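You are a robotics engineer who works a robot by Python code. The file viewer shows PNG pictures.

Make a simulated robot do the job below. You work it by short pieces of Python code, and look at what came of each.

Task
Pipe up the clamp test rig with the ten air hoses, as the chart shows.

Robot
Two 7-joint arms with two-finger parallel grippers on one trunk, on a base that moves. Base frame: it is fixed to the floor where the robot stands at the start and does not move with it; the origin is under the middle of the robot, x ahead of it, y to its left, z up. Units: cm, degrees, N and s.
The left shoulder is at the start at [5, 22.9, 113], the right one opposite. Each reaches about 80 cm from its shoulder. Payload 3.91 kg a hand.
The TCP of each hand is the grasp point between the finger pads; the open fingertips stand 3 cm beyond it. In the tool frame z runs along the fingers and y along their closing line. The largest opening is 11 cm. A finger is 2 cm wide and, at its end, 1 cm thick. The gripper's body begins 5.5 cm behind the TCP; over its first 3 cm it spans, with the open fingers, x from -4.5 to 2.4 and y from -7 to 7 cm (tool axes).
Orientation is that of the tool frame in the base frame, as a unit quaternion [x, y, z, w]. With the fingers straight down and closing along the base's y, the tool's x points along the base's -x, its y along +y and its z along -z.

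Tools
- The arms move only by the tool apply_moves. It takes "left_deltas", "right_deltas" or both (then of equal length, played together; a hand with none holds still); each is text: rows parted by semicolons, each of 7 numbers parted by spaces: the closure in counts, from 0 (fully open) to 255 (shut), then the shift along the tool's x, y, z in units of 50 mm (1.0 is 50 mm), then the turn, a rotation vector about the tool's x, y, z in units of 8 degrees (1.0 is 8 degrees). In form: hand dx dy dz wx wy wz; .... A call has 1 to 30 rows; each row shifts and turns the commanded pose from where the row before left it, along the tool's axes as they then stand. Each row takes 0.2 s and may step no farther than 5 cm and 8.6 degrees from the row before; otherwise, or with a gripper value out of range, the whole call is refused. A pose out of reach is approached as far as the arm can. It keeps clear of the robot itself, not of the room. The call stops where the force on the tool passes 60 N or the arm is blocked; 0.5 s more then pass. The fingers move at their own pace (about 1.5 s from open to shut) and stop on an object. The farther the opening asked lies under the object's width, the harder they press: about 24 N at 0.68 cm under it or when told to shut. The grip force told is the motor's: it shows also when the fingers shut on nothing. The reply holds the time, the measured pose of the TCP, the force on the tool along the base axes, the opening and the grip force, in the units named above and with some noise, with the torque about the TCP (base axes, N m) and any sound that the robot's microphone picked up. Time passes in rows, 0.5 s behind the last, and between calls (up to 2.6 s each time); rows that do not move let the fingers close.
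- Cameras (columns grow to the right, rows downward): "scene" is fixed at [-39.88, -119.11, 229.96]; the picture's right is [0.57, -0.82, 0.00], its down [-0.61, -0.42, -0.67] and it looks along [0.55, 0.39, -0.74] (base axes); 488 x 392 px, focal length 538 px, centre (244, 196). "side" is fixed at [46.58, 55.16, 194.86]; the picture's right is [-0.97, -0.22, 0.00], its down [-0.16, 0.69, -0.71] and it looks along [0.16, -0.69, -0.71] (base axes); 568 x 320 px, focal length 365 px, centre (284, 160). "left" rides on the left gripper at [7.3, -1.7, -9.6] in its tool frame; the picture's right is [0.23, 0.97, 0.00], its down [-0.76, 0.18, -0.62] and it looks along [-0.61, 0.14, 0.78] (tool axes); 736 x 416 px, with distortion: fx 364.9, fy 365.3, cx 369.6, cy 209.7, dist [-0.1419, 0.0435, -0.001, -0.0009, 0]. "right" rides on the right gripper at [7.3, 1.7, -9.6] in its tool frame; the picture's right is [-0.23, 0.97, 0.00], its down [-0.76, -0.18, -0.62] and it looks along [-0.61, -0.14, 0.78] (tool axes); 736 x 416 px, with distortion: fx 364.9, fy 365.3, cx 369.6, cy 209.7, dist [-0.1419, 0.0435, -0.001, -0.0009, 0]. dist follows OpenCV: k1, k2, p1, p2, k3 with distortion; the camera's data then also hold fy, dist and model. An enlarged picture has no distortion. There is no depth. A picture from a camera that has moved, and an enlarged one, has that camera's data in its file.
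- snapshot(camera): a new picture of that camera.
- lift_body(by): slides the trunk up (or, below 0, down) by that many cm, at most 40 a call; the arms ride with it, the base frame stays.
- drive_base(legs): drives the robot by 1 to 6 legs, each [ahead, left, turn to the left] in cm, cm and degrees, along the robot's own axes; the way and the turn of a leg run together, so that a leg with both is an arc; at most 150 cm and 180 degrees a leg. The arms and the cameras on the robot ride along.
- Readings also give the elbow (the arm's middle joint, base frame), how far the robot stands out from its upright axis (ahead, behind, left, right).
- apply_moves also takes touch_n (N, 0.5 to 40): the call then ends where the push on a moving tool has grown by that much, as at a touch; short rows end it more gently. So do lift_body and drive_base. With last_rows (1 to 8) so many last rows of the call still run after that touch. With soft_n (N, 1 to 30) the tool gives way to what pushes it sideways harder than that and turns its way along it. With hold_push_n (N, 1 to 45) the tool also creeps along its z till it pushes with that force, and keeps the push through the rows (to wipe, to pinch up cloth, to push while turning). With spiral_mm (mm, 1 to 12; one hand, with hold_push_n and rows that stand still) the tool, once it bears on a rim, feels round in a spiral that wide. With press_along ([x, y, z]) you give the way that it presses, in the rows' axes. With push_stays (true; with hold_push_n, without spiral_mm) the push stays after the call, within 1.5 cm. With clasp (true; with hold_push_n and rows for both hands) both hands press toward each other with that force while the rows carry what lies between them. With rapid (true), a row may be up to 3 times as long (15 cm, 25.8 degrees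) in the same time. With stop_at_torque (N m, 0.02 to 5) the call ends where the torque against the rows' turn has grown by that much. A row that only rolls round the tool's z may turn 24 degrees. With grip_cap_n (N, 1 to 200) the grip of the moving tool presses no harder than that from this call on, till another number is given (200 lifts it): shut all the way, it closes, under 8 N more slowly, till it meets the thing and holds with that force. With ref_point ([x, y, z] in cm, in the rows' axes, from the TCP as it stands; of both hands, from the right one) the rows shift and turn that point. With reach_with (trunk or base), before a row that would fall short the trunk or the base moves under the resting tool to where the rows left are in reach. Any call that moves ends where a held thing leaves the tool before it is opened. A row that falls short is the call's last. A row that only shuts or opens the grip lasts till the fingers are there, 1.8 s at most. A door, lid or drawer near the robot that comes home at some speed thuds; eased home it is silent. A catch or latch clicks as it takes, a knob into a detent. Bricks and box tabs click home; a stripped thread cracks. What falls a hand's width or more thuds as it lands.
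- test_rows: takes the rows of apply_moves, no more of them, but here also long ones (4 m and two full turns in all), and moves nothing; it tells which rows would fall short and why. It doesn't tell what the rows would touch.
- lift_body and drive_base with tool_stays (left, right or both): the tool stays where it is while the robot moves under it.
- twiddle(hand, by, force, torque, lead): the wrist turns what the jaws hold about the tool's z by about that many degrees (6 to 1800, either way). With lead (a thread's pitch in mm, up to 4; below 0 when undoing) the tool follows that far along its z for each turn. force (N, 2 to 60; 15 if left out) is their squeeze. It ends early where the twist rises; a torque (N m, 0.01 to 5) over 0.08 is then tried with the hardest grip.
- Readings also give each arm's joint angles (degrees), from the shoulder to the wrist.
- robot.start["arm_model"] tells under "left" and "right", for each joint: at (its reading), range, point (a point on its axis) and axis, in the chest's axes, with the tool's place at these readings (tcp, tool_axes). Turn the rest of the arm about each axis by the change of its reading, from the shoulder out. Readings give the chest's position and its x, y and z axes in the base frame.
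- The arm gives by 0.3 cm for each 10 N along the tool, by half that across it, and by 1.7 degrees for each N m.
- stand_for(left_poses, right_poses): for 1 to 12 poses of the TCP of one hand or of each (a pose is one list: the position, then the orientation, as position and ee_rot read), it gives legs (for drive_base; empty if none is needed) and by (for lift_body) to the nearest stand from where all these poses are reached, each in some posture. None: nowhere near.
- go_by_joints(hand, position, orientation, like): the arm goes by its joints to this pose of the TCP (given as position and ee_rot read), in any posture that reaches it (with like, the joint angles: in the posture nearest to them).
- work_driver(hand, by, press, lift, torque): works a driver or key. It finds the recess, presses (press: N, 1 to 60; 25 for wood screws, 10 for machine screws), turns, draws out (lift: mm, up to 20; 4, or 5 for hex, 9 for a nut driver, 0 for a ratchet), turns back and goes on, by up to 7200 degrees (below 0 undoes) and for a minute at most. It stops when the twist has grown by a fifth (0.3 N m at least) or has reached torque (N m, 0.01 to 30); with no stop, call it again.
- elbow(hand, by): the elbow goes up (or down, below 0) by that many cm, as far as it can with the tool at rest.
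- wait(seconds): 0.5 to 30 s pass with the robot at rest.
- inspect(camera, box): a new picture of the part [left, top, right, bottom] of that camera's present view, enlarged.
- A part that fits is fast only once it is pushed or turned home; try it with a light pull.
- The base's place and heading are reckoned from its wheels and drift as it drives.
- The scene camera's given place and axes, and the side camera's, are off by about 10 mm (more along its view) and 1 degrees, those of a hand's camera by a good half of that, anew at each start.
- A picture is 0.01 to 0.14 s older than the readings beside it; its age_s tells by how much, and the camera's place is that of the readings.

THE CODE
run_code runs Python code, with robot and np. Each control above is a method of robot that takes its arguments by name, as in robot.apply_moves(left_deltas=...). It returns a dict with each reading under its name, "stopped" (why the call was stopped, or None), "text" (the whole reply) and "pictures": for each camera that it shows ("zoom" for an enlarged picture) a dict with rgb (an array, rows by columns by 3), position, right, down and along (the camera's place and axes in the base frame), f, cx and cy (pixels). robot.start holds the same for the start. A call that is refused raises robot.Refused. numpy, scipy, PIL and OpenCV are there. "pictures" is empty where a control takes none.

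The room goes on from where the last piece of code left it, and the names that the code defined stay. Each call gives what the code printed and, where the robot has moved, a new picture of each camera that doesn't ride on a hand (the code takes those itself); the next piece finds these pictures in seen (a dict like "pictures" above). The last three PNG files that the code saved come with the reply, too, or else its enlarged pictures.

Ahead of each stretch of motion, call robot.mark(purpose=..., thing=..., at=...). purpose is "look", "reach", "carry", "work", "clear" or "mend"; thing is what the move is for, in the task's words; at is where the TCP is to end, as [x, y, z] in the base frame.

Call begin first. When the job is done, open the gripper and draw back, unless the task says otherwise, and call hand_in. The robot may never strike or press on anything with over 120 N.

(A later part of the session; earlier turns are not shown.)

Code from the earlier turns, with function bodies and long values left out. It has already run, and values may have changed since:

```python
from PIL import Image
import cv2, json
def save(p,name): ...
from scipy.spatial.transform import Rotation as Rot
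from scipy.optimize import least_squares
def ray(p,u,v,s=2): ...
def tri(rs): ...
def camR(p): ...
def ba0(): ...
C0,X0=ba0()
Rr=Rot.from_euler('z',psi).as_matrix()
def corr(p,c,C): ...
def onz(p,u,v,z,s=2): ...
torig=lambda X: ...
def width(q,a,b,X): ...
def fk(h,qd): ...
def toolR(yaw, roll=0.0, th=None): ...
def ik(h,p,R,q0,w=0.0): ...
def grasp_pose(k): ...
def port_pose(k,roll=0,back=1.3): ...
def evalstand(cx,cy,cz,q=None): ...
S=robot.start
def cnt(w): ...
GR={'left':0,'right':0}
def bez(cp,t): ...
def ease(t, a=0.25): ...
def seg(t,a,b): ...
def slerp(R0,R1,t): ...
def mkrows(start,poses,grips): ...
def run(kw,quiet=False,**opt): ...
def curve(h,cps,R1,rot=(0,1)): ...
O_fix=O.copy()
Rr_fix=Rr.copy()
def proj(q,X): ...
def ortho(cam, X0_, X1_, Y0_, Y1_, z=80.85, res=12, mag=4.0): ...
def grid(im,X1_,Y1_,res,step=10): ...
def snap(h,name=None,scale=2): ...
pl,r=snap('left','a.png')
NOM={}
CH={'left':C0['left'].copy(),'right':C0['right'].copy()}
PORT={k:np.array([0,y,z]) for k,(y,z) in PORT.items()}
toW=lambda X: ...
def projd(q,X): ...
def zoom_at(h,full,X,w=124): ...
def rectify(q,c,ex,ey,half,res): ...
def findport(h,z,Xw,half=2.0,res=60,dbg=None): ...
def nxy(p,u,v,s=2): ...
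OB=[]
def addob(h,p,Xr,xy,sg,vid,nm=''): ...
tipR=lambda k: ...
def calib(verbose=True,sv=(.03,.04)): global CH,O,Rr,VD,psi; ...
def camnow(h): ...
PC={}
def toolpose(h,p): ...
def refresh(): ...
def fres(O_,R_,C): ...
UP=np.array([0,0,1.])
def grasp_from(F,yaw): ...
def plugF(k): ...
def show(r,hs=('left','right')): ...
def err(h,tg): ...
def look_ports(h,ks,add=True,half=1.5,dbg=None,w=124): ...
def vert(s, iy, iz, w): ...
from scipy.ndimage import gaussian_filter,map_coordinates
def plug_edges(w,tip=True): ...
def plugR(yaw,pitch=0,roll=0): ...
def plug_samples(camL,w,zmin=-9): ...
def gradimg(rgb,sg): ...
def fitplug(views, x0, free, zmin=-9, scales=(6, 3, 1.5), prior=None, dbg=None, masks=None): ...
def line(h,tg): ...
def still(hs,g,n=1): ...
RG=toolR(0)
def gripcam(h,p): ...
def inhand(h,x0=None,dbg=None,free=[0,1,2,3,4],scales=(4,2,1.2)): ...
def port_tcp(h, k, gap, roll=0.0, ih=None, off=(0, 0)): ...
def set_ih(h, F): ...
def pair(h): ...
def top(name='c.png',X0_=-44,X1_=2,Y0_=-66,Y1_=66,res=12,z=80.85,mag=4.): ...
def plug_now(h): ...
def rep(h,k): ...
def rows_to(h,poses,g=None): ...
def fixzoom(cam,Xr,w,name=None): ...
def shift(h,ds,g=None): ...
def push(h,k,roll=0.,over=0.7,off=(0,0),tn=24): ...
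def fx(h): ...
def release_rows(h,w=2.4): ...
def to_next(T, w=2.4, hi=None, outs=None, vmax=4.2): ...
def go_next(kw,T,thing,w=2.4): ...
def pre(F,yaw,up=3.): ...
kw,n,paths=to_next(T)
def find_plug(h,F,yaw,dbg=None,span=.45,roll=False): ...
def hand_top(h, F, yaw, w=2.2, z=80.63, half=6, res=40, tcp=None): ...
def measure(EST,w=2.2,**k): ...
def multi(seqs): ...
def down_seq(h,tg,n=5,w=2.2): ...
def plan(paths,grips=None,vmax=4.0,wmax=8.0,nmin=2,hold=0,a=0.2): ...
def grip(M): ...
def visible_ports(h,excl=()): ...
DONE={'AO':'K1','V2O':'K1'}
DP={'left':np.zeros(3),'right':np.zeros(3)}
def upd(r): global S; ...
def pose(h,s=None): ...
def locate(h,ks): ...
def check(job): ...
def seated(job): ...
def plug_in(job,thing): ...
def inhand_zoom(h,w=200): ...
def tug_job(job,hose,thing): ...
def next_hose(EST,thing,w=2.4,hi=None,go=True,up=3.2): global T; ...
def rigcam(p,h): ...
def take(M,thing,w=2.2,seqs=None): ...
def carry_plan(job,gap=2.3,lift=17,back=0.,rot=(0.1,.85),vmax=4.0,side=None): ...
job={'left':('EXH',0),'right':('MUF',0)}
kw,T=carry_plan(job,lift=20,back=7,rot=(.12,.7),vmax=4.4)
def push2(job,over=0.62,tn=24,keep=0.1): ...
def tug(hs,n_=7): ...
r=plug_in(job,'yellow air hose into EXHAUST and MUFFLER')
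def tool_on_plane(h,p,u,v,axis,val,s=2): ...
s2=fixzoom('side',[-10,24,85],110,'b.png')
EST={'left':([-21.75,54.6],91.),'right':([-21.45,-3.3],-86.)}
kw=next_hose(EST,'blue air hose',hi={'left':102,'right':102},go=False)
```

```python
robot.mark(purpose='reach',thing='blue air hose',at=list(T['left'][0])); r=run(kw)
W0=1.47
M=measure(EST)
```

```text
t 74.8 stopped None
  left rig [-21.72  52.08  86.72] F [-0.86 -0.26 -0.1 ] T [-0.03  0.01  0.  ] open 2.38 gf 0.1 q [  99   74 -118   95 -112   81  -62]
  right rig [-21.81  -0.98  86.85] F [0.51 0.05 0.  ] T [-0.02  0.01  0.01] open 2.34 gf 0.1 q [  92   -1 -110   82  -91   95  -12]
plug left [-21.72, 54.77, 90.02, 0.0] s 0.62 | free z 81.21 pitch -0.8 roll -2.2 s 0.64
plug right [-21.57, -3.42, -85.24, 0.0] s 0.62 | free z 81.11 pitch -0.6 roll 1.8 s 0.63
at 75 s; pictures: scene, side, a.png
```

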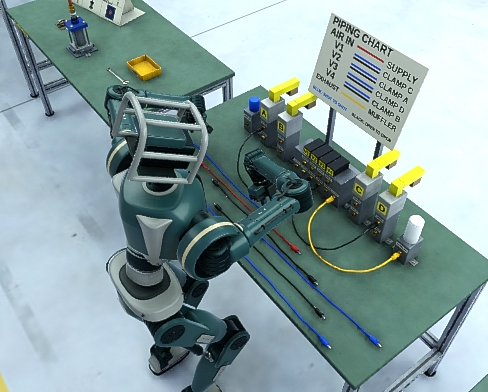

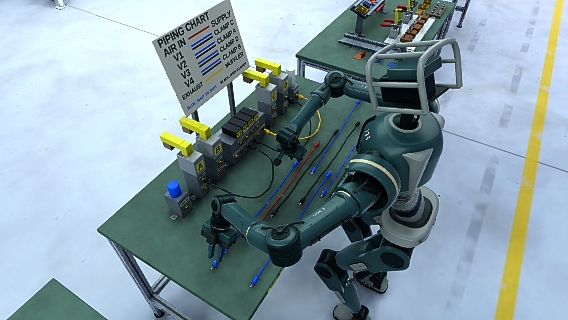

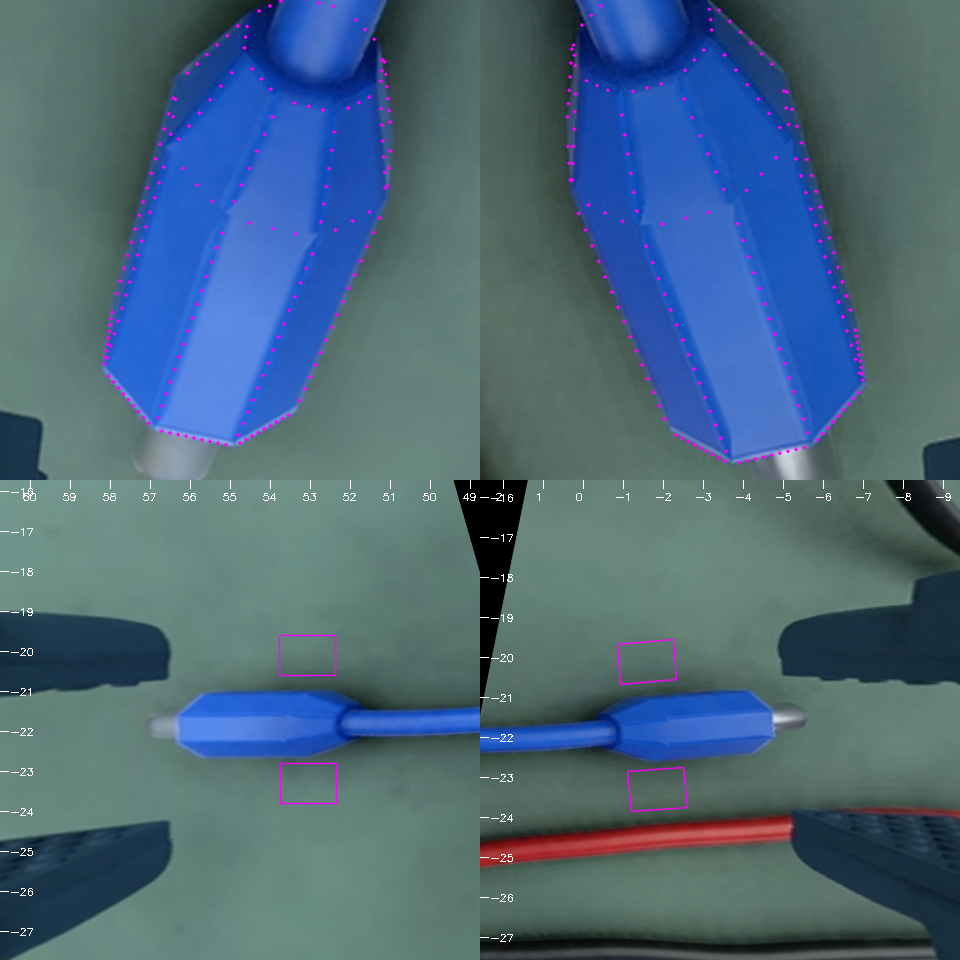

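```python
r=take(M,'blue air hose',w=2.15)
s3=fixzoom('scene',[-10,24,85],90)
qs,qd=corr(s3,'scene',C0),corr(s2,'side',C0); g=gaussian_filter(np.asarray(s3['rgb'],float).mean(2),1.5); K1P=[]
im=np.asarray(s3['rgb']).copy()
for (u,v),z0 in zip([(300,298),(400,352),(500,400),(600,430),(700,444),(780,438),(850,398),(905,340),(937,250),(938,130),(915,55),(870,5)],[90,89,87.5,85.5,83.5,82,81,80.7,80.7,81,82,83]):
    zs=np.arange(z0-1.8,z0+1.8,.05); W=np.array([onz(qd,u,v,z) for z in zs]); uv=proj(qs,W)-.5
    i=map_coordinates(g,[uv[:,1],uv[:,0]],order=1,cval=255).argmin(); X=Rr_fix.T@(W[i]-O_fix); K1P.append(X); print(X); cv2.circle(im,tuple(uv[i].astype(int)),3,(255,0,255),1)
Image.fromarray(im).resize((976,784)).save('b.png')
```

```text
t 77.3 stopped None
  left rig [-21.74  52.28  83.6 ] F [ 0.3   0.1  -0.06] T [ 0.02 -0.03  0.02] open 1.37 gf 24.5 q [  98   73 -123   94 -114   75  -61]
  right rig [-21.75  -0.93  83.52] F [ 0.33 -0.19  0.24] T [ 0.02  0.03 -0.01] open 1.37 gf 23.9 q [  89   -2 -112   80  -93   92  -13]
IH left [2.478, 0.0, -2.56, 0.0, -0.246, 0.0, 1.47]
   seen [2.45, 0.02, 0.22] s 0.53
IH right [2.497, 0.0, -2.466, 0.0, -0.006, 0.0, 1.47]
   seen [2.5, -0.02, 0.05] s 0.52
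[-2.99 30.86 89.75]
[-7.34 30.61 89.05]
[-10.93  29.58  87.45]
[-14.1   27.92  85.95]
[-16.65  25.34  84.  ]
[-18.36  22.62  82.55]
[-19.38  19.33  82.15]
[-18.58  14.25  80.  ]
[-17.97  10.81  81.75]
[-13.1    3.13  79.2 ]
[-12.39   3.58  83.75]
[-9.55  2.6  84.4 ]
at 77 s; pictures: scene, side, a.png, b.png
```

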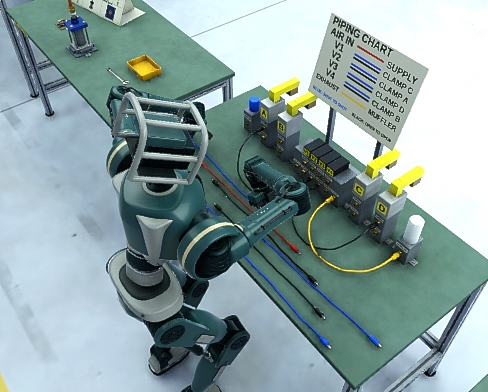

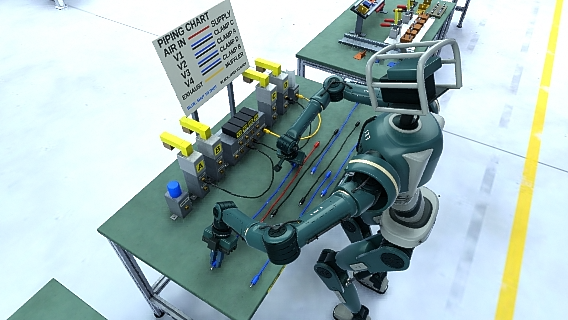

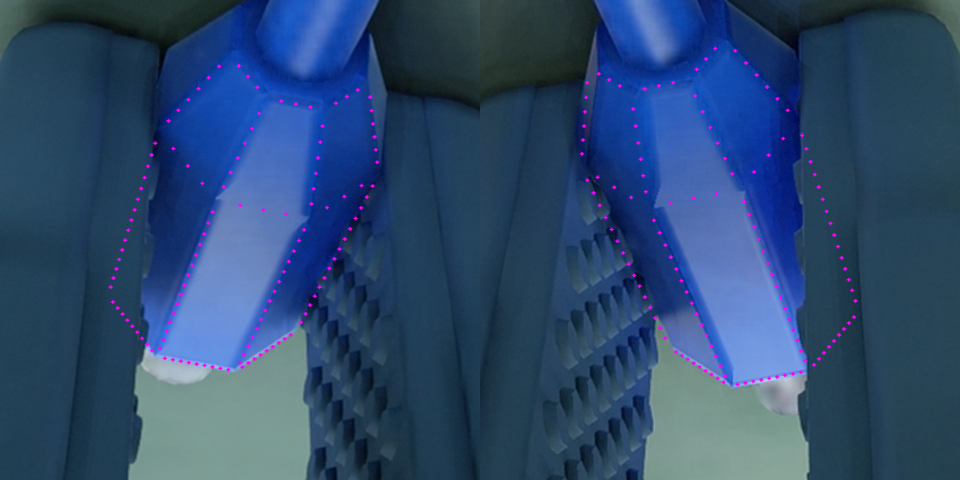

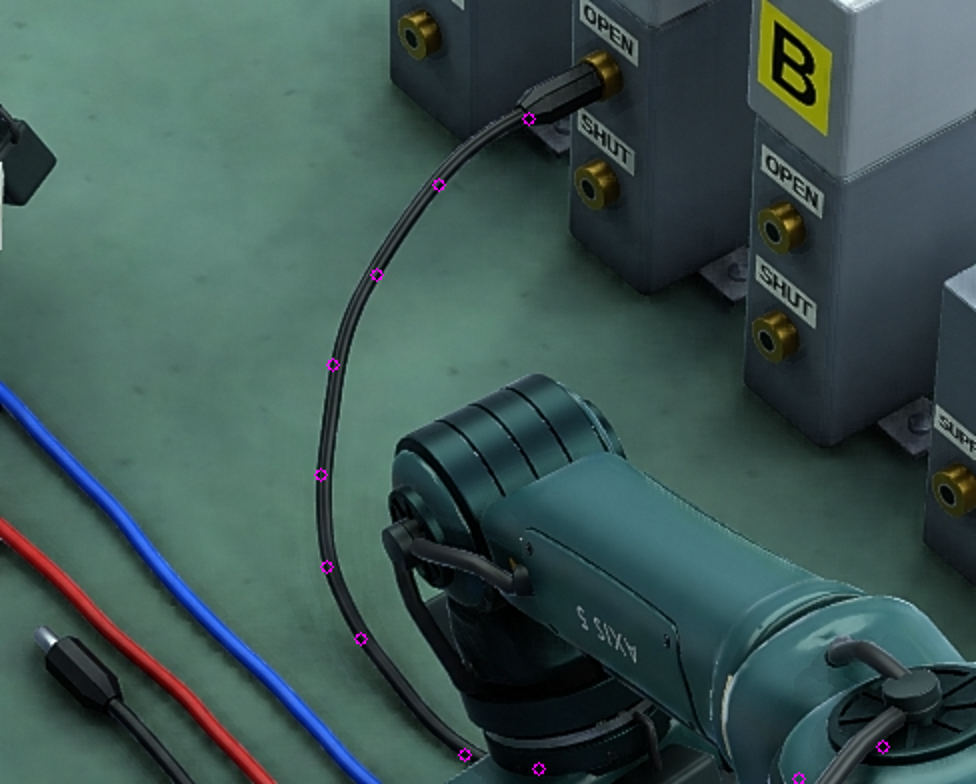

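```python
def obstacles():
    pts=[]; pairs={}
    for k,hz in DONE.items(): pairs.setdefault(hz,[]).append(k)
    for k,X in PORT.items():
        for x in(0.1,.6): pts.append((np.r_[x,X[1:]],.9 if k not in('',) else 0,'port '+k))
    for hz,ks in pairs.items():
        for k in ks:
            o=[j for j in ks if j!=k][0]; sg=np.sign(PORT[o][1]-PORT[k][1]); Y0,z0=PORT[k][1:]
            for x in np.arange(-.4,-2.5,-.4): pts.append((np.r_[x,Y0,z0],.8,'plug '+k))
            pts.append((np.r_[-2.8,Y0,z0],.55,'plug '+k))
            C=np.c_[[-3.2,-7.3,-10.9,-14.1,-16.6,-18.4,-19.2],Y0+sg*np.array([0,.4,1.4,3.1,5.7,8.4,12]),80.9+(z0-80.9)*np.array([1,.89,.72,.56,.35,.19,.08])]
            for t in np.arange(0,6,.15): i=int(t); pts.append((C[i]+(C[i+1]-C[i])*(t-i),.3,'hose '+k))
    for Y0,hw,zt in((42,2.8,95),(31,3,105),(20.5,3,105),(0,12.7,96),(-20.5,3,105),(-31,3,105),(-42,2.8,99)):
        for y in np.arange(-hw,hw+.1,1.):
            for z in np.arange(81,zt,1.): pts.append((np.r_[.6 if z>92 else .8,Y0+y,z],0,'rig'))
    return np.array([p for p,r,n in pts]),np.array([r for p,r,n in pts]),[n for p,r,n in pts]
def clearance(h,p,R,w=1.45,OBS=None,skip=()):
    Pn,rad,nm=OBS or obstacles(); L=(toW(Pn)-p)@R; cy=NOM[h][0][1]
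    boxes={'tip':([-1,-w/2-1,0],[1,w/2+1,3]),'finger':([-1.1,-w/2-1.45,-5.5],[1.1,w/2+1.45,0]),'body':([-2.5,-5.4,-10.5],[2.5,5.4,-5.5]),'box':([-4.6,-2.5,-13],[0,2.5,-7.5]),'wrist':([-3.5,-3.5,-22],[3.5,3.5,-10]),'cam':([6,cy-2,-12.8],[10.2,cy+2,-8.6])}
    best=(9,'','')
    ok=np.array([not any(n.endswith(' '+s) for s in skip) for n in nm])
    for b,(lo,hi) in boxes.items():
        d=np.linalg.norm(np.maximum(0,np.maximum(np.array(lo)-L,L-np.array(hi))),axis=1)-rad; d[~ok]=9; i=d.argmin(); best=min(best,(round(float(d[i]),2),b,nm[i]))
    return best
def path_clear(paths,w=1.45,skip=(),s0=0,s1=1):
    OBS=obstacles()
    for h,f in paths.items():
        c=[(clearance(h,*f(s),w,OBS,skip),round(s,2)) for s in np.linspace(s0,s1,41)]; print('  clearance',h,min(c))
def carry_plan(job,gap=2.3,lift=17,back=0.,rot=(0.1,.85),vmax=4.0,side=None,verbose=True):
    global paths
    T={h:port_tcp(h,job[h][0],gap,job[h][1]) for h in job}; paths={}; top_=toW([0,0,83.6+lift])[2]
    for h in T:
        p0=pose(h)[0]; pt=T[h][0]; B=Rr@[-back,0,0]; sd=Rr@[0,(side or {}).get(h,0),0]
        c1=p0+UP*lift*.8+B; c2=p0+UP*lift*1.25+(pt+sd-p0)*[.2,.2,0]+B*1.5
        c3=pt+Rr@[-8,0,0]+B*.5+sd; c3[2]=top_+lift*.3; c4=pt+Rr@[-2.5,0,6]+sd; c5=pt+Rr@[-1.5,0,0]+sd*.3
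        paths[h]=curve(h,[c1,c2,c3,c4,c5,pt],T[h][1],rot=rot)
    kw,n=plan(paths,vmax=vmax,wmax=7.8); print(n,robot.test_rows(**kw)['text'])
    if verbose:
        for s in np.linspace(0,1,11): print(round(s,1),*[torig(paths[h](s)[0]) for h in paths],'%.1f'%np.linalg.norm(paths['left'](s)[0]-paths['right'](s)[0]))
    path_clear(paths,s0=.1)
    for h in job: print('  seated',h,[clearance(h,*port_tcp(h,job[h][0],0,job[h][1]),w,skip=(job[h][0],)) for w in(1.45,2.1)])
    return kw,T
job={'left':('AS',-45),'right':('V2S',0)}
kw,T=carry_plan(job,lift=18,back=2,rot=(.1,.75),side={'left':-6})
```

```text
21 every row is in reach
0.0 [-21.74  52.28  83.6 ] [-21.75  -0.93  83.52] 53.2
0.1 [-22.27  51.25  91.27] [-22.28  -0.82  91.19] 52.1
0.2 [-21.53  47.98  96.85] [-21.54  -0.48  96.87] 48.5
0.3 [-19.71  43.   100.15] [-19.72   0.04 100.47] 43.0
0.4 [-17.15  37.39 101.12] [-17.16   0.64 102.04] 36.8
0.5 [-14.25  32.31  99.97] [-14.26   1.2  101.79] 31.2
0.6 [-11.39  28.66  97.21] [-11.4    1.64 100.12] 27.2
0.7 [-8.91 26.87 93.6 ] [-8.92  1.92 97.59] 25.3
0.8 [-7.01 26.82 90.06] [-7.02  2.06 94.9 ] 25.2
0.9 [-5.72 27.89 87.51] [-5.73  2.1  92.79] 26.3
1.0 [-4.79 29.19 86.6 ] [-4.8   2.1  91.97] 27.6
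  clearance left ((0.15, 'tip', 'hose AO'), np.float64(0.8))
  clearance right ((1.83, 'tip', 'port V2S'), np.float64(1.0))
  seated left [(0.77, 'finger', 'plug AO'), (0.45, 'finger', 'plug AO')]
  seated right [(1.17, 'tip', 'rig'), (1.17, 'tip', 'rig')]
at 77 s; pictures: scene, side
```

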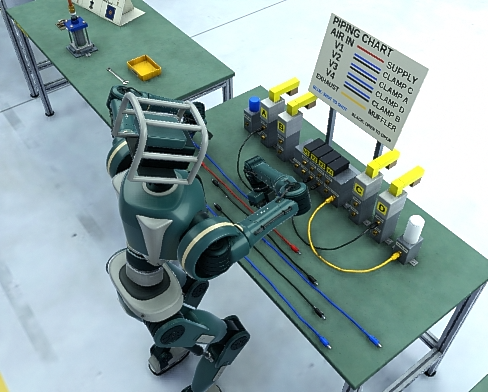

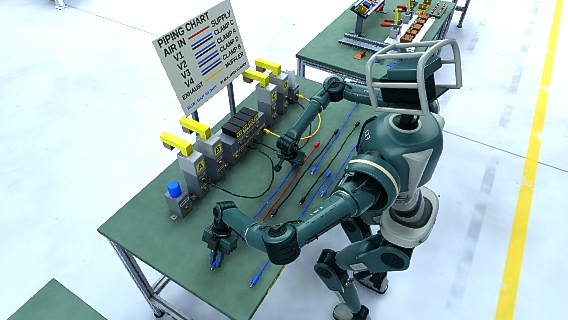

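```python
kw,T=carry_plan(job,lift=18,back=2,rot=(.1,.75),side={'left':-9,'right':-3.5})
t=robot.test_rows(**kw)['text']
if 'every row is in reach' in t:
    robot.mark(purpose='carry',thing='blue air hose',at=list(T['left'][0]))
    r=run(kw); check(job); fixzoom('side',[-10,20,86],130,'c.png')
```

```text
21 every row is in reach
0.0 [-21.74  52.28  83.6 ] [-21.75  -0.93  83.52] 53.2
0.1 [-22.27  51.14  91.27] [-22.28  -0.95  91.19] 52.1
0.2 [-21.53  47.54  96.85] [-21.54  -1.    96.87] 48.5
0.3 [-19.71  42.07 100.15] [-19.72  -1.05 100.47] 43.1
0.4 [-17.15  35.93 101.12] [-17.16  -1.07 102.04] 37.0
0.5 [-14.25  30.45  99.97] [-14.26  -0.98 101.79] 31.5
0.6 [-11.39  26.65  97.21] [-11.4   -0.71 100.12] 27.5
0.7 [-8.91 25.03 93.6 ] [-8.92 -0.22 97.59] 25.6
0.8 [-7.01 25.47 90.06] [-7.02  0.49 94.9 ] 25.4
0.9 [-5.72 27.24 87.51] [-5.73  1.33 92.79] 26.4
1.0 [-4.79 29.19 86.6 ] [-4.8   2.1  91.97] 27.6
  clearance left ((0.51, 'finger', 'hose AO'), np.float64(1.0))
  clearance right ((1.83, 'tip', 'port V2S'), np.float64(1.0))
  seated left [(0.77, 'finger', 'plug AO'), (0.45, 'finger', 'plug AO')]
  seated right [(1.17, 'tip', 'rig'), (1.17, 'tip', 'rig')]
t 81.9 stopped None
  left rig [-4.77 29.08 86.66] F [-0.69  0.21 -0.2 ] T [-0.04  0.02  0.06] open 1.37 gf 23.6 q [  95   28 -125   82 -128   81 -122]
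  right rig [-4.8   2.04 91.8 ] F [-1.02  0.94 -1.2 ] T [0.01 0.   0.01] open 1.37 gf 24.3 q [  93    3 -104   67 -105   68 -111]
left AIR off [-0.    0.03  0.1 ] r 0.552 rms 0.017 sc 0.13 fr 0.64 BAD
right V1S off [-0.   -0.05 -0.07] r 0.431 rms 0.005 sc 0.30 fr 1.00 
right V1O off [-0.   -0.05 -0.05] r 0.432 rms 0.005 sc 0.48 fr 1.00 
right V4S off [ 0.   -0.03 -0.08] r 0.432 rms 0.005 sc 0.47 fr 1.00 
right SUP off [ 0.   -0.07 -0.04] r 0.431 rms 0.005 sc 0.48 fr 1.00 
   right pose fix [-0.04  0.04  0.09] (readings say [-0.19 -0.11  0.12] ) cost 2.2
  left plug vs AS: shoulder [-2.27 -0.12  0.05] tip [-1.02 -0.13  0.05] yaw -0.1 pitch 0.1
  right plug vs V2S: shoulder [-2.25  0.03 -0.14] tip [-1.    0.03 -0.15] yaw -0.3 pitch -0.1
at 82 s; pictures: scene, side, a.png, b.png, c.png
```

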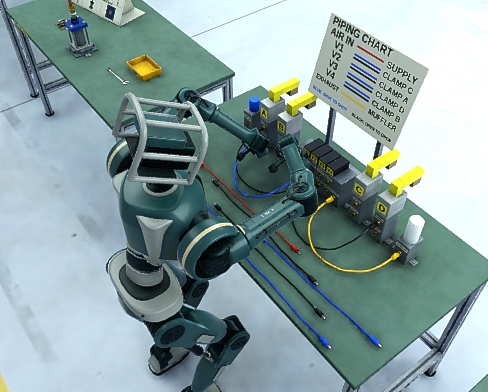

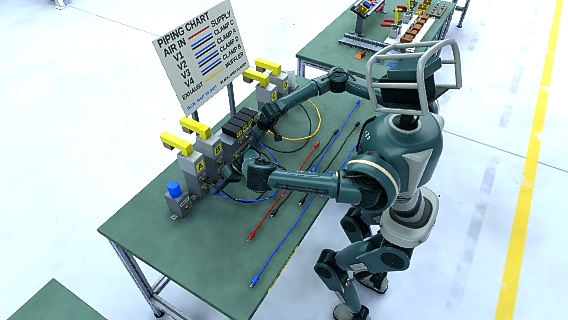

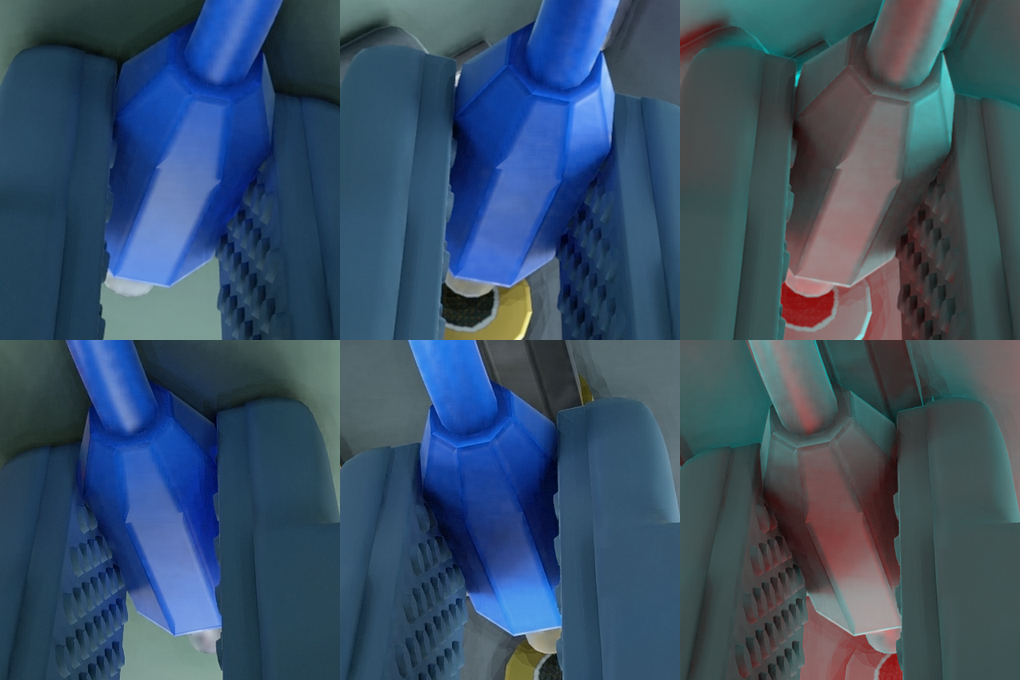

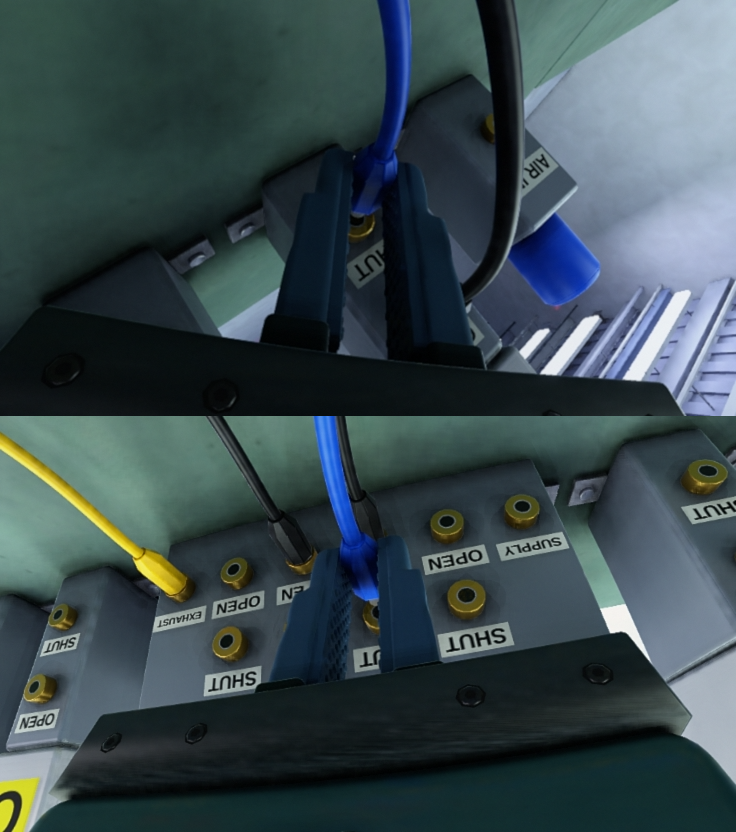

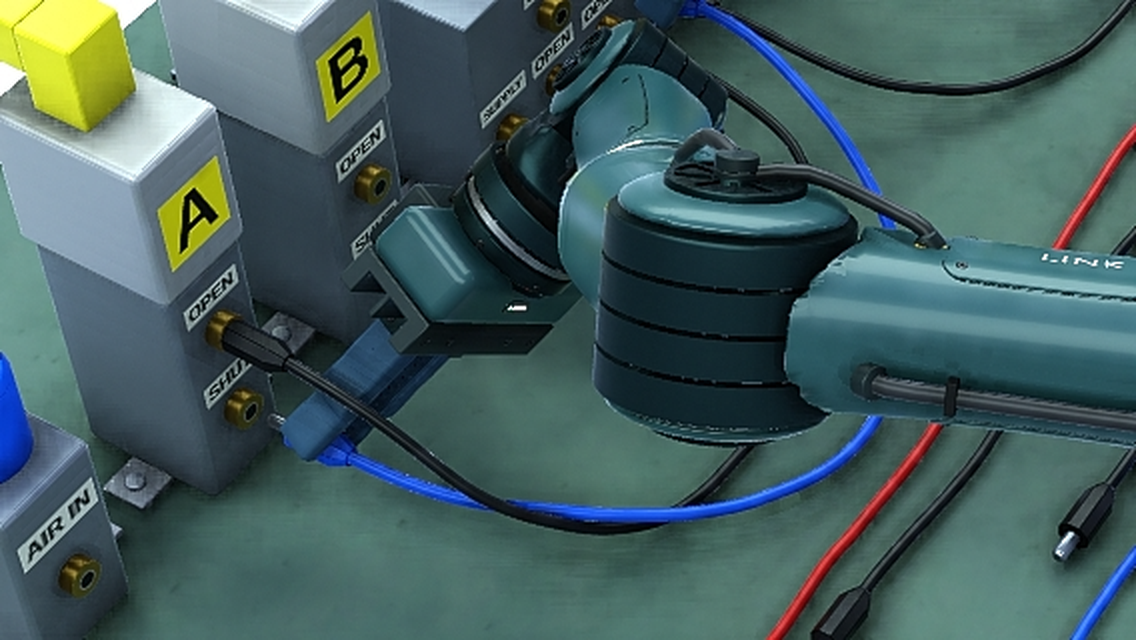

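```python
def findarc(h,k,dbg=None,res=80,half=1.2):
    Xw=toW(PORT[k]); z=zoom_at(h,PC[h],Xw,w=124); q=corr(z,h,CH); q['position']=q['position']+DP[h]
    im=rectify(q,Xw,-Rr[:,1],-Rr[:,2],half,res).astype(np.float32); gs=gaussian_filter(im,(.8,.8,0)); c=np.array([half*res-.5]*2)
    an=np.linspace(0,2*np.pi,120,endpoint=False)
    def samp(c,r,ch): return map_coordinates(gs[...,ch],[c[1]+np.sin(an)*r*res,c[0]+np.cos(an)*r*res],order=1)
    def sc(c):
        ring=samp(c,.43,2); ins=samp(c,.34,2); out=samp(c,.53,2); yel=samp(c,.55,0)-samp(c,.55,2)
        return np.clip(np.minimum(ring-ins,ring-out),0,40)*(yel>12)
    best=max((sc(c+[dx,dy]).sum(),dx,dy) for dx in np.arange(-28,29,1.) for dy in np.arange(-28,29,1.)); c=c+best[1:]
    best=max((sc(c+[dx,dy]).sum(),dx,dy) for dx in np.arange(-1,1.1,.25) for dy in np.arange(-1,1.1,.25)); c=c+best[1:]
    fr=(sc(c)>8).mean(); a,b=(c+.5)/res-half; uv=projd(q,Xw-Rr[:,1]*a-Rr[:,2]*b)
    if dbg is not None:
        d=im.astype(np.uint8).copy(); cv2.circle(d,tuple(np.round(c*16).astype(int)),int(.43*res*16),(255,0,0),1,cv2.LINE_AA,4); dbg.append(cv2.resize(d,None,fx=1.77,fy=1.77))
    print('  arc',h,k,'off %.2f %.2f frac %.2f'%(-a,-b,fr))
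    return z,np.array([(uv[0]-z['cx'])/z['f'],(uv[1]-z['cy'])/z['f']]),fr
def locate(h,ks,own=None,dbg=None):
    n0=len(OB); look_ports(h,ks,half=1.3); ob=OB[n0:]
    if own:
        z,xy,fr=findarc(h,own,dbg)
        if fr>.25: ob=ob+[dict(o=np.array(z['position']),R=camR(z),X=PORT[own],xy=xy)]
    if not ob: return
    p,R=toolpose(h,PC[h]); d0=0.5*(np.array(S[h+'_position'])-p)
    def res(x):
        r=list((x[:3]-d0)/.06)+list(x[3:]/np.radians(.08)); dR=Rot.from_rotvec(x[3:]).as_matrix()
        for o in ob:
            c=CH[h]; Rc=dR@o['R']@Rot.from_rotvec(c[3:]).as_matrix(); pc=p+x[:3]+dR@(o['o']+o['R']@c[:3]-p)
            q=Rc.T@(toW(o['X'])-pc); r+=list((q[:2]/q[2]-o['xy'])*q[2]/.015)
        return r
    s=least_squares(res,np.zeros(6)); DP[h]=s.x[:3]; print('  ',h,'pose fix',Rr.T@s.x[:3],'(readings say',Rr.T@d0,') cost %.1f'%s.cost)
def check(job):
    dbg=[]
    for h in job: locate(h,visible_ports(h,excl=(job[h][0],)),job[h][0],dbg)
    for h in job: rep(h,job[h][0])
    Image.fromarray(np.vstack([np.hstack([pair(h),cv2.resize(d,(340,340))]) for h,d in zip(job,dbg)])).save('a.png')
    Image.fromarray(np.vstack([PC[h]['rgb'] for h in job])).save('b.png')
check(job)
```

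```text
left AIR off [0.   0.03 0.14] r 0.526 rms 0.011 sc 0.13 fr 0.56 BAD
  arc left AS off 0.04 0.07 frac 0.40
   left pose fix [-0.09 -0.06 -0.08] (readings say [-0.08 -0.03 -0.01] ) cost 0.8
right V1S off [-0.   -0.05 -0.07] r 0.431 rms 0.005 sc 0.30 fr 1.00 
right V1O off [ 0.   -0.05 -0.05] r 0.432 rms 0.005 sc 0.48 fr 1.00 
right V4S off [ 0.   -0.03 -0.08] r 0.432 rms 0.005 sc 0.47 fr 1.00 
right SUP off [ 0.   -0.07 -0.04] r 0.431 rms 0.005 sc 0.48 fr 1.00 
  arc right V2S off -0.04 0.00 frac 0.40
   right pose fix [-0.04  0.06  0.09] (readings say [-0.1  -0.05  0.06] ) cost 4.1
  left plug vs AS: shoulder [-2.27 -0.16 -0.02] tip [-1.02 -0.16 -0.02] yaw -0.1 pitch 0.1
  right plug vs V2S: shoulder [-2.25  0.04 -0.15] tip [-1.    0.04 -0.15] yaw -0.3 pitch -0.1
at 82 s; pictures: a.png, b.png
```

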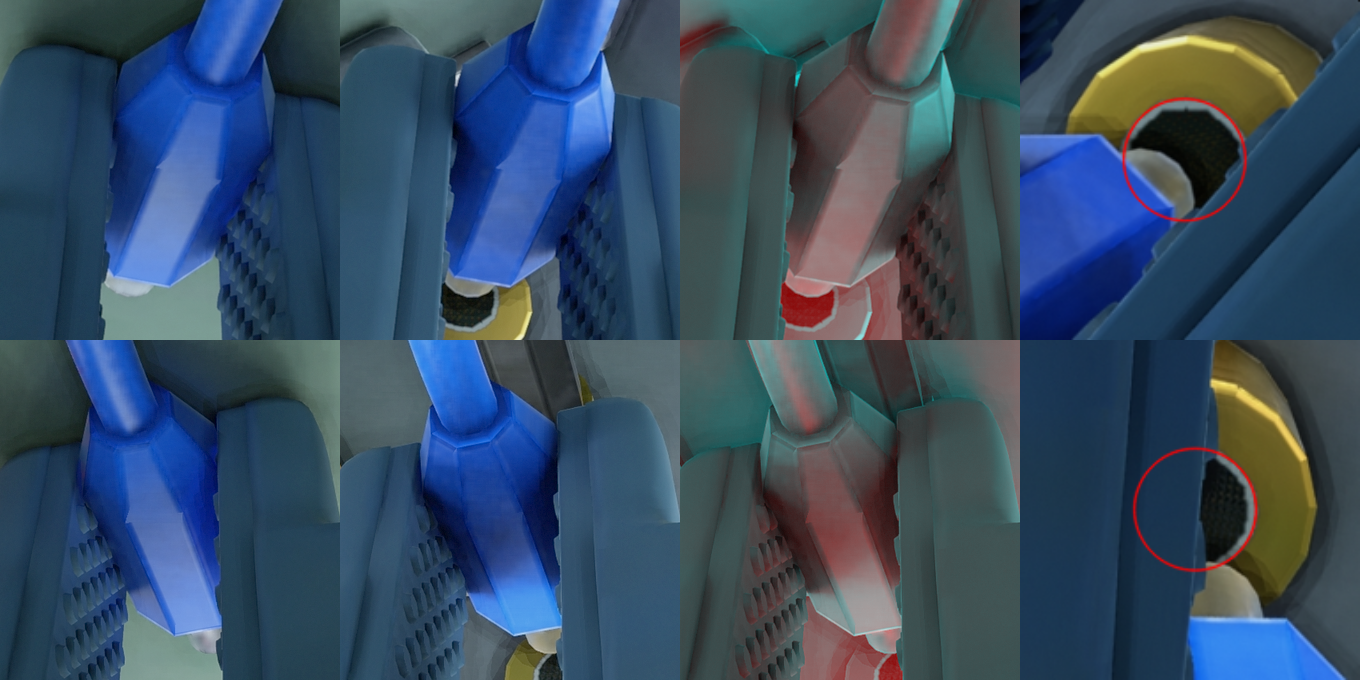

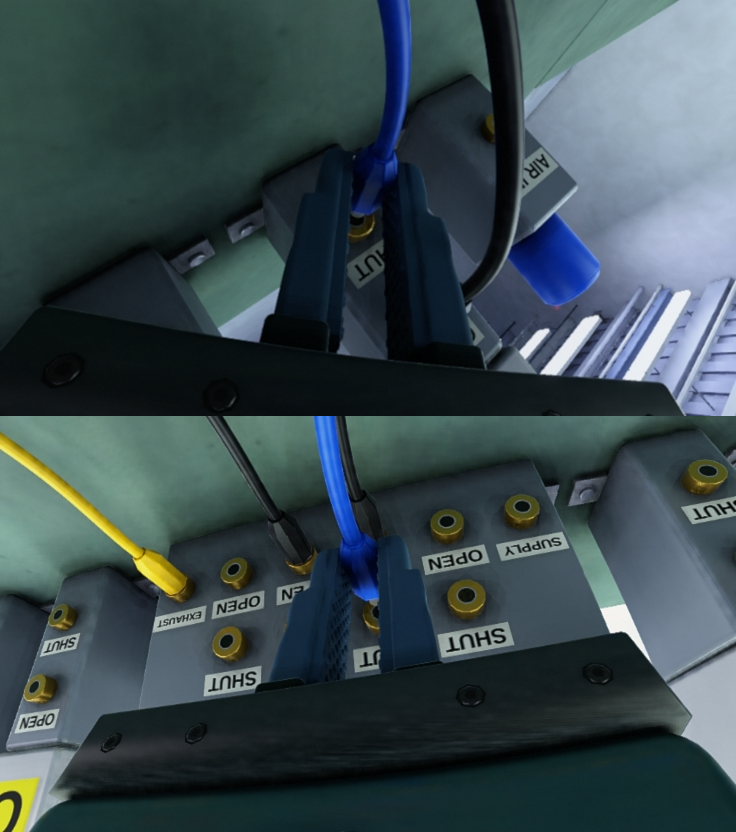

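```python
def tug(hs,n_=7):
    kw={}
    for h in hs:
        Ty=pose(h)[1][:,1]@np.array(S[h+'_wrist_torque']); f=0.5*(-fx(h)+Ty/0.0175)
        d=(max(f,0)+n_)*0.046; kw.update(shift(h,[[-d*f_,0,0] for f_ in(.5,1,1,1)]))
    return run(kw)
def finish(job,hose,thing,where):
    r=plug_in(job,thing+' into '+where)
    if r['text'].count('snap')==len(job) and seated(job): tug_job(job,hose,thing); top('b.png')
    else: print('NOT BOTH SEATED')
finish(job,'B1','blue air hose','clamp A SHUT and V2 SHUT')
```

```text
t 84.3 stopped None
  left rig [-2.46 29.12 86.62] F [-10.27   0.42   0.74] T [0.   0.17 0.19] open 1.37 gf 24.0 q [  93   25 -124   74 -126   79 -127]
  right rig [-2.47  2.08 92.06] F [-13.08  -3.01  -2.32] T [-0.07  0.34 -0.08] open 1.37 gf 24.4 q [  92    0 -103   57 -103   68 -119]
   heard: snap, snap
  left plug vs AS: shoulder [ 0.01 -0.04  0.01] tip [ 1.26 -0.03 -0.  ] yaw 0.4 pitch -0.4
  right plug vs V2S: shoulder [-0.   -0.02  0.06] tip [ 1.25 -0.01  0.04] yaw 0.2 pitch -0.8
t 85.2 stopped None
  left rig [-2.4  29.21 86.6 ] F [ 5.86 -0.93  0.21] T [-0.03 -0.14 -0.11] open 1.37 gf 24.5 q [  94   26 -125   76 -128   79 -125]
  right rig [-2.57  1.95 91.98] F [ 6.74  1.63 -1.89] T [ 0.01 -0.08  0.01] open 1.37 gf 23.8 q [  93    1 -103   60 -104   67 -116]
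  left plug vs AS: shoulder [0.11 0.01 0.02] tip [1.36 0.   0.03] yaw -0.3 pitch 0.4
  right plug vs V2S: shoulder [-0.05 -0.14  0.04] tip [ 1.2  -0.14  0.05] yaw 0.2 pitch 0.5
at 85 s; pictures: scene, side, a.png, b.png
```

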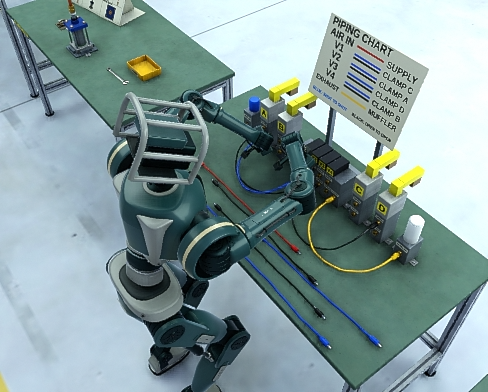

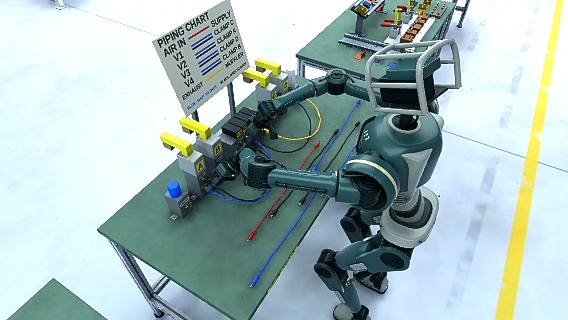

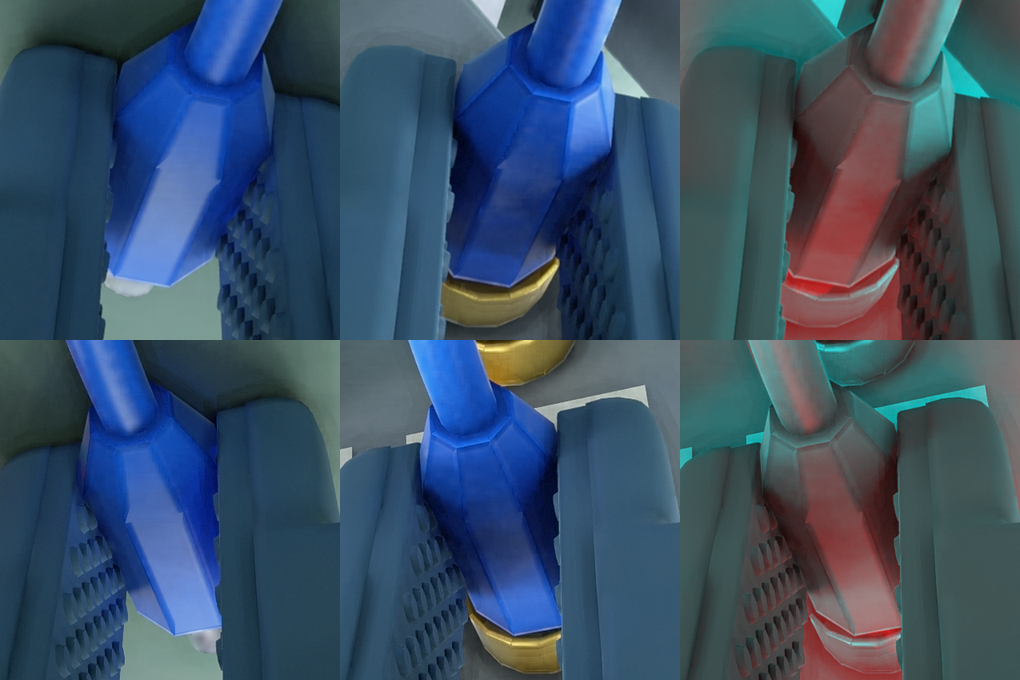

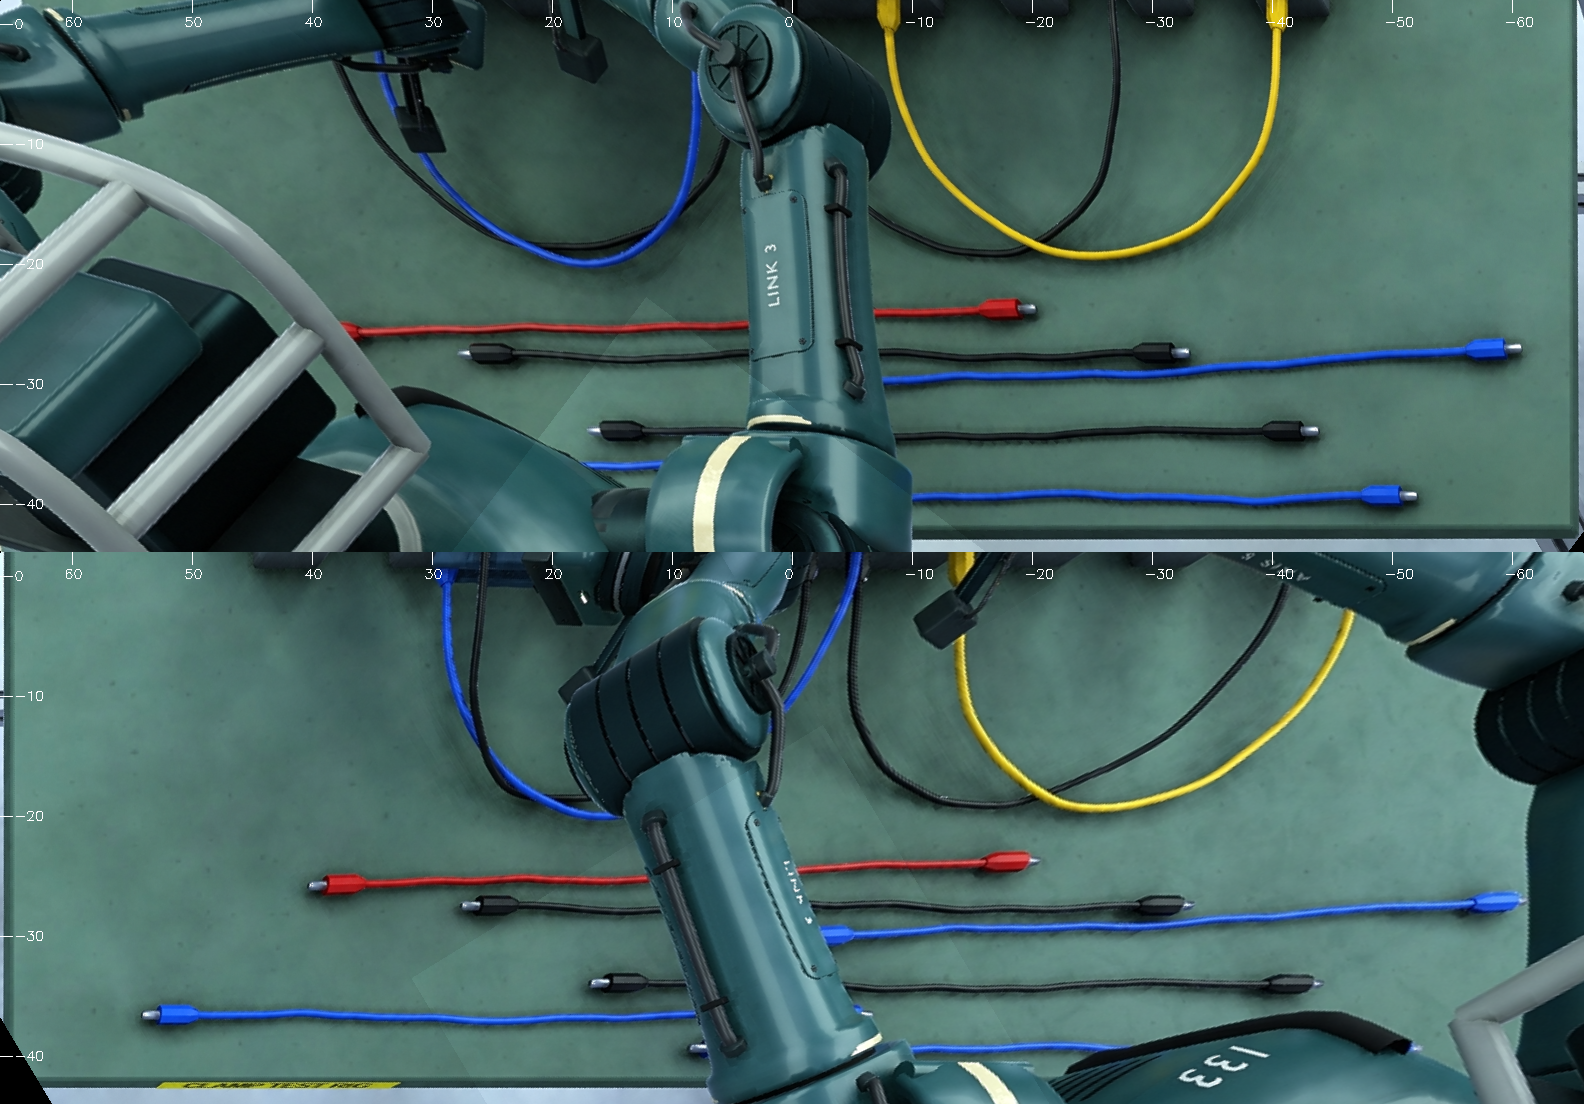

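```python
def to_next(T,w=2.4,hi=None,vmax=4.2):
    paths={}
    for h in T:
        p0,R0=pose(h); G=R0@RG.T; top_=toW([0,0,99 if hi is None else hi[h]])[2]
        c1=p0+G@np.array([-1.,0,6.5]); c2=p0+G@np.array([-7.,0,9.]); c2[2]=max(c2[2],top_)
        c3=T[h][0].copy(); c3[2]=top_
        paths[h]=curve(h,[c1,c2,c3,T[h][0]+5*UP,T[h][0]],T[h][1],rot=(0.15,0.92))
    kw,n=plan(paths,{h:(lambda t,h=h:GR[h] if t<.3 else cnt(w)) for h in T},vmax=vmax,wmax=8.3)
    return kw,n,paths
def next_hose(EST,thing,w=2.3,hi=None,up=3.2,minc=0.25,**k):
    global T,M,kw
    T={h:pre(np.array(EST[h][0],float),EST[h][1],up=up) for h in EST}
    if GR['left']==255 or GR['right']==255:
        robot.mark(purpose='clear',thing='plugged air hose',at=list(pose('left')[0]))
        run({h+'_deltas':release_rows(h,2.1) for h in T if GR[h]==255},quiet=True)
    kw,n,paths=to_next(T,w=w,hi=hi); t=robot.test_rows(**kw)['text']; print(n,t)
    OBS=obstacles(); ok='every row is in reach' in t
    for h,f in paths.items():
        c=min([(clearance(h,*f(s),2.2,OBS,(job[h][0],) if s<.12 else ()),round(s,2)) for s in np.linspace(.02,1,50)]); print('  clearance',h,c); ok&=c[0][0]>=minc
    if not ok:
        for s in np.linspace(0,1,11): print(round(s,1),*[torig(paths[h](s)[0]) for h in paths])
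        return
    robot.mark(purpose='reach',thing=thing,at=list(T[list(T)[0]][0])); run(kw); M=measure(EST,**k)
EST={'left':([-26.05,38.9],93.),'right':([-23.85,-19.1],-90.)}
next_hose(EST,'red air hose',hi={'left':101,'right':98})
```

```text
18 every row is in reach
  clearance left ((-0.06, 'tip', 'plug AO'), np.float64(0.12))
  clearance right ((1.31, 'tip', 'rig'), np.float64(0.02))
0.0 [-2.66 29.32 86.69] [-2.53  2.08 92.01]
0.1 [-3.7  27.39 89.35] [-3.56  1.91 94.85]
0.2 [-5.86 26.52 92.26] [-5.62  0.98 96.82]
0.3 [-8.98 26.83 94.79] [-8.54 -0.98 97.9 ]
0.4 [-12.73  28.15  96.51] [-11.99  -3.87  98.11]
0.5 [-16.64  30.14  97.15] [-15.55  -7.27  97.51]
0.6 [-20.23  32.32  96.61] [-18.78 -10.68  96.19]
0.7 [-23.08  34.27  94.98] [-21.33 -13.56  94.28]
0.8 [-24.94  35.64  92.5 ] [-22.98 -15.52  91.94]
0.9 [-25.78  36.29  89.58] [-23.72 -16.44  89.37]
1.0 [-25.92  36.4   86.79] [-23.85 -16.6   86.79]
at 86 s; pictures: scene, side
```

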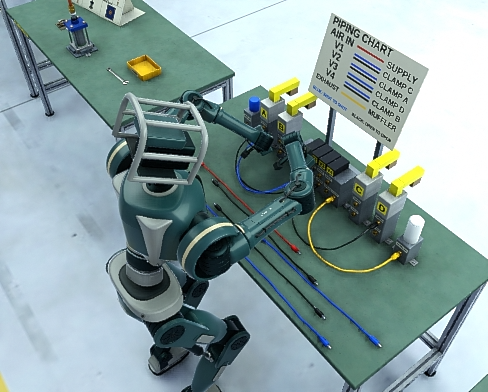

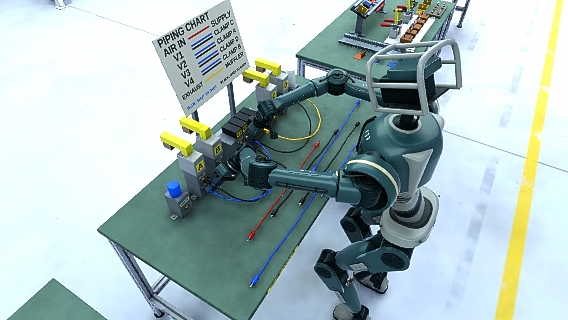

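```python
def to_next(T,w=2.4,hi=None,vmax=4.2):
    paths={}
    for h in T:
        p0,R0=pose(h); G=R0@RG.T; top_=toW([0,0,99 if hi is None else hi[h]])[2]
        c0=p0+G@np.array([-.7,0,5.]); c1=p0+G@np.array([-2.5,0,10.]); c2=p0+G@np.array([-8.,0,11.]); c2[2]=max(c2[2],top_+1)
        c3=T[h][0].copy(); c3[2]=top_+1
        paths[h]=curve(h,[c0,c1,c2,c3,T[h][0]+6*UP,T[h][0]],T[h][1],rot=(0.22,0.92))
    kw,n=plan(paths,{h:(lambda t,h=h:GR[h] if t<.3 else cnt(w)) for h in T},vmax=vmax,wmax=8.3)
    return kw,n,paths
next_hose(EST,'red air hose',hi={'left':101,'right':96})
```

```text
19 every row is in reach
  clearance left ((0.25, 'finger', 'plug AO'), np.float64(0.02))
  clearance right ((1.28, 'tip', 'rig'), np.float64(0.02))
t 90.3 stopped None
  left rig [-25.6   36.38  86.52] F [-0.13  1.11  0.3 ] T [-0.01  0.01  0.04] open 2.26 gf 0.1 q [ 100   64 -120  117 -109   90  -31]
  right rig [-24.05 -16.65  86.91] F [-0.1  -0.03 -0.7 ] T [-0.02 -0.05  0.02] open 2.28 gf 0.2 q [  96   27 -112  108  -96   94  -10]
plug left [-25.93, 39.03, 91.88, 0.0] s 0.63 | free z 81.12 pitch -1.7 roll -2.4 s 0.65
plug right [-23.98, -19.23, -87.86, 0.0] s 0.64 | free z 81.03 pitch -0.7 roll 2.5 s 0.66
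at 90 s; pictures: scene, side, a.png
```

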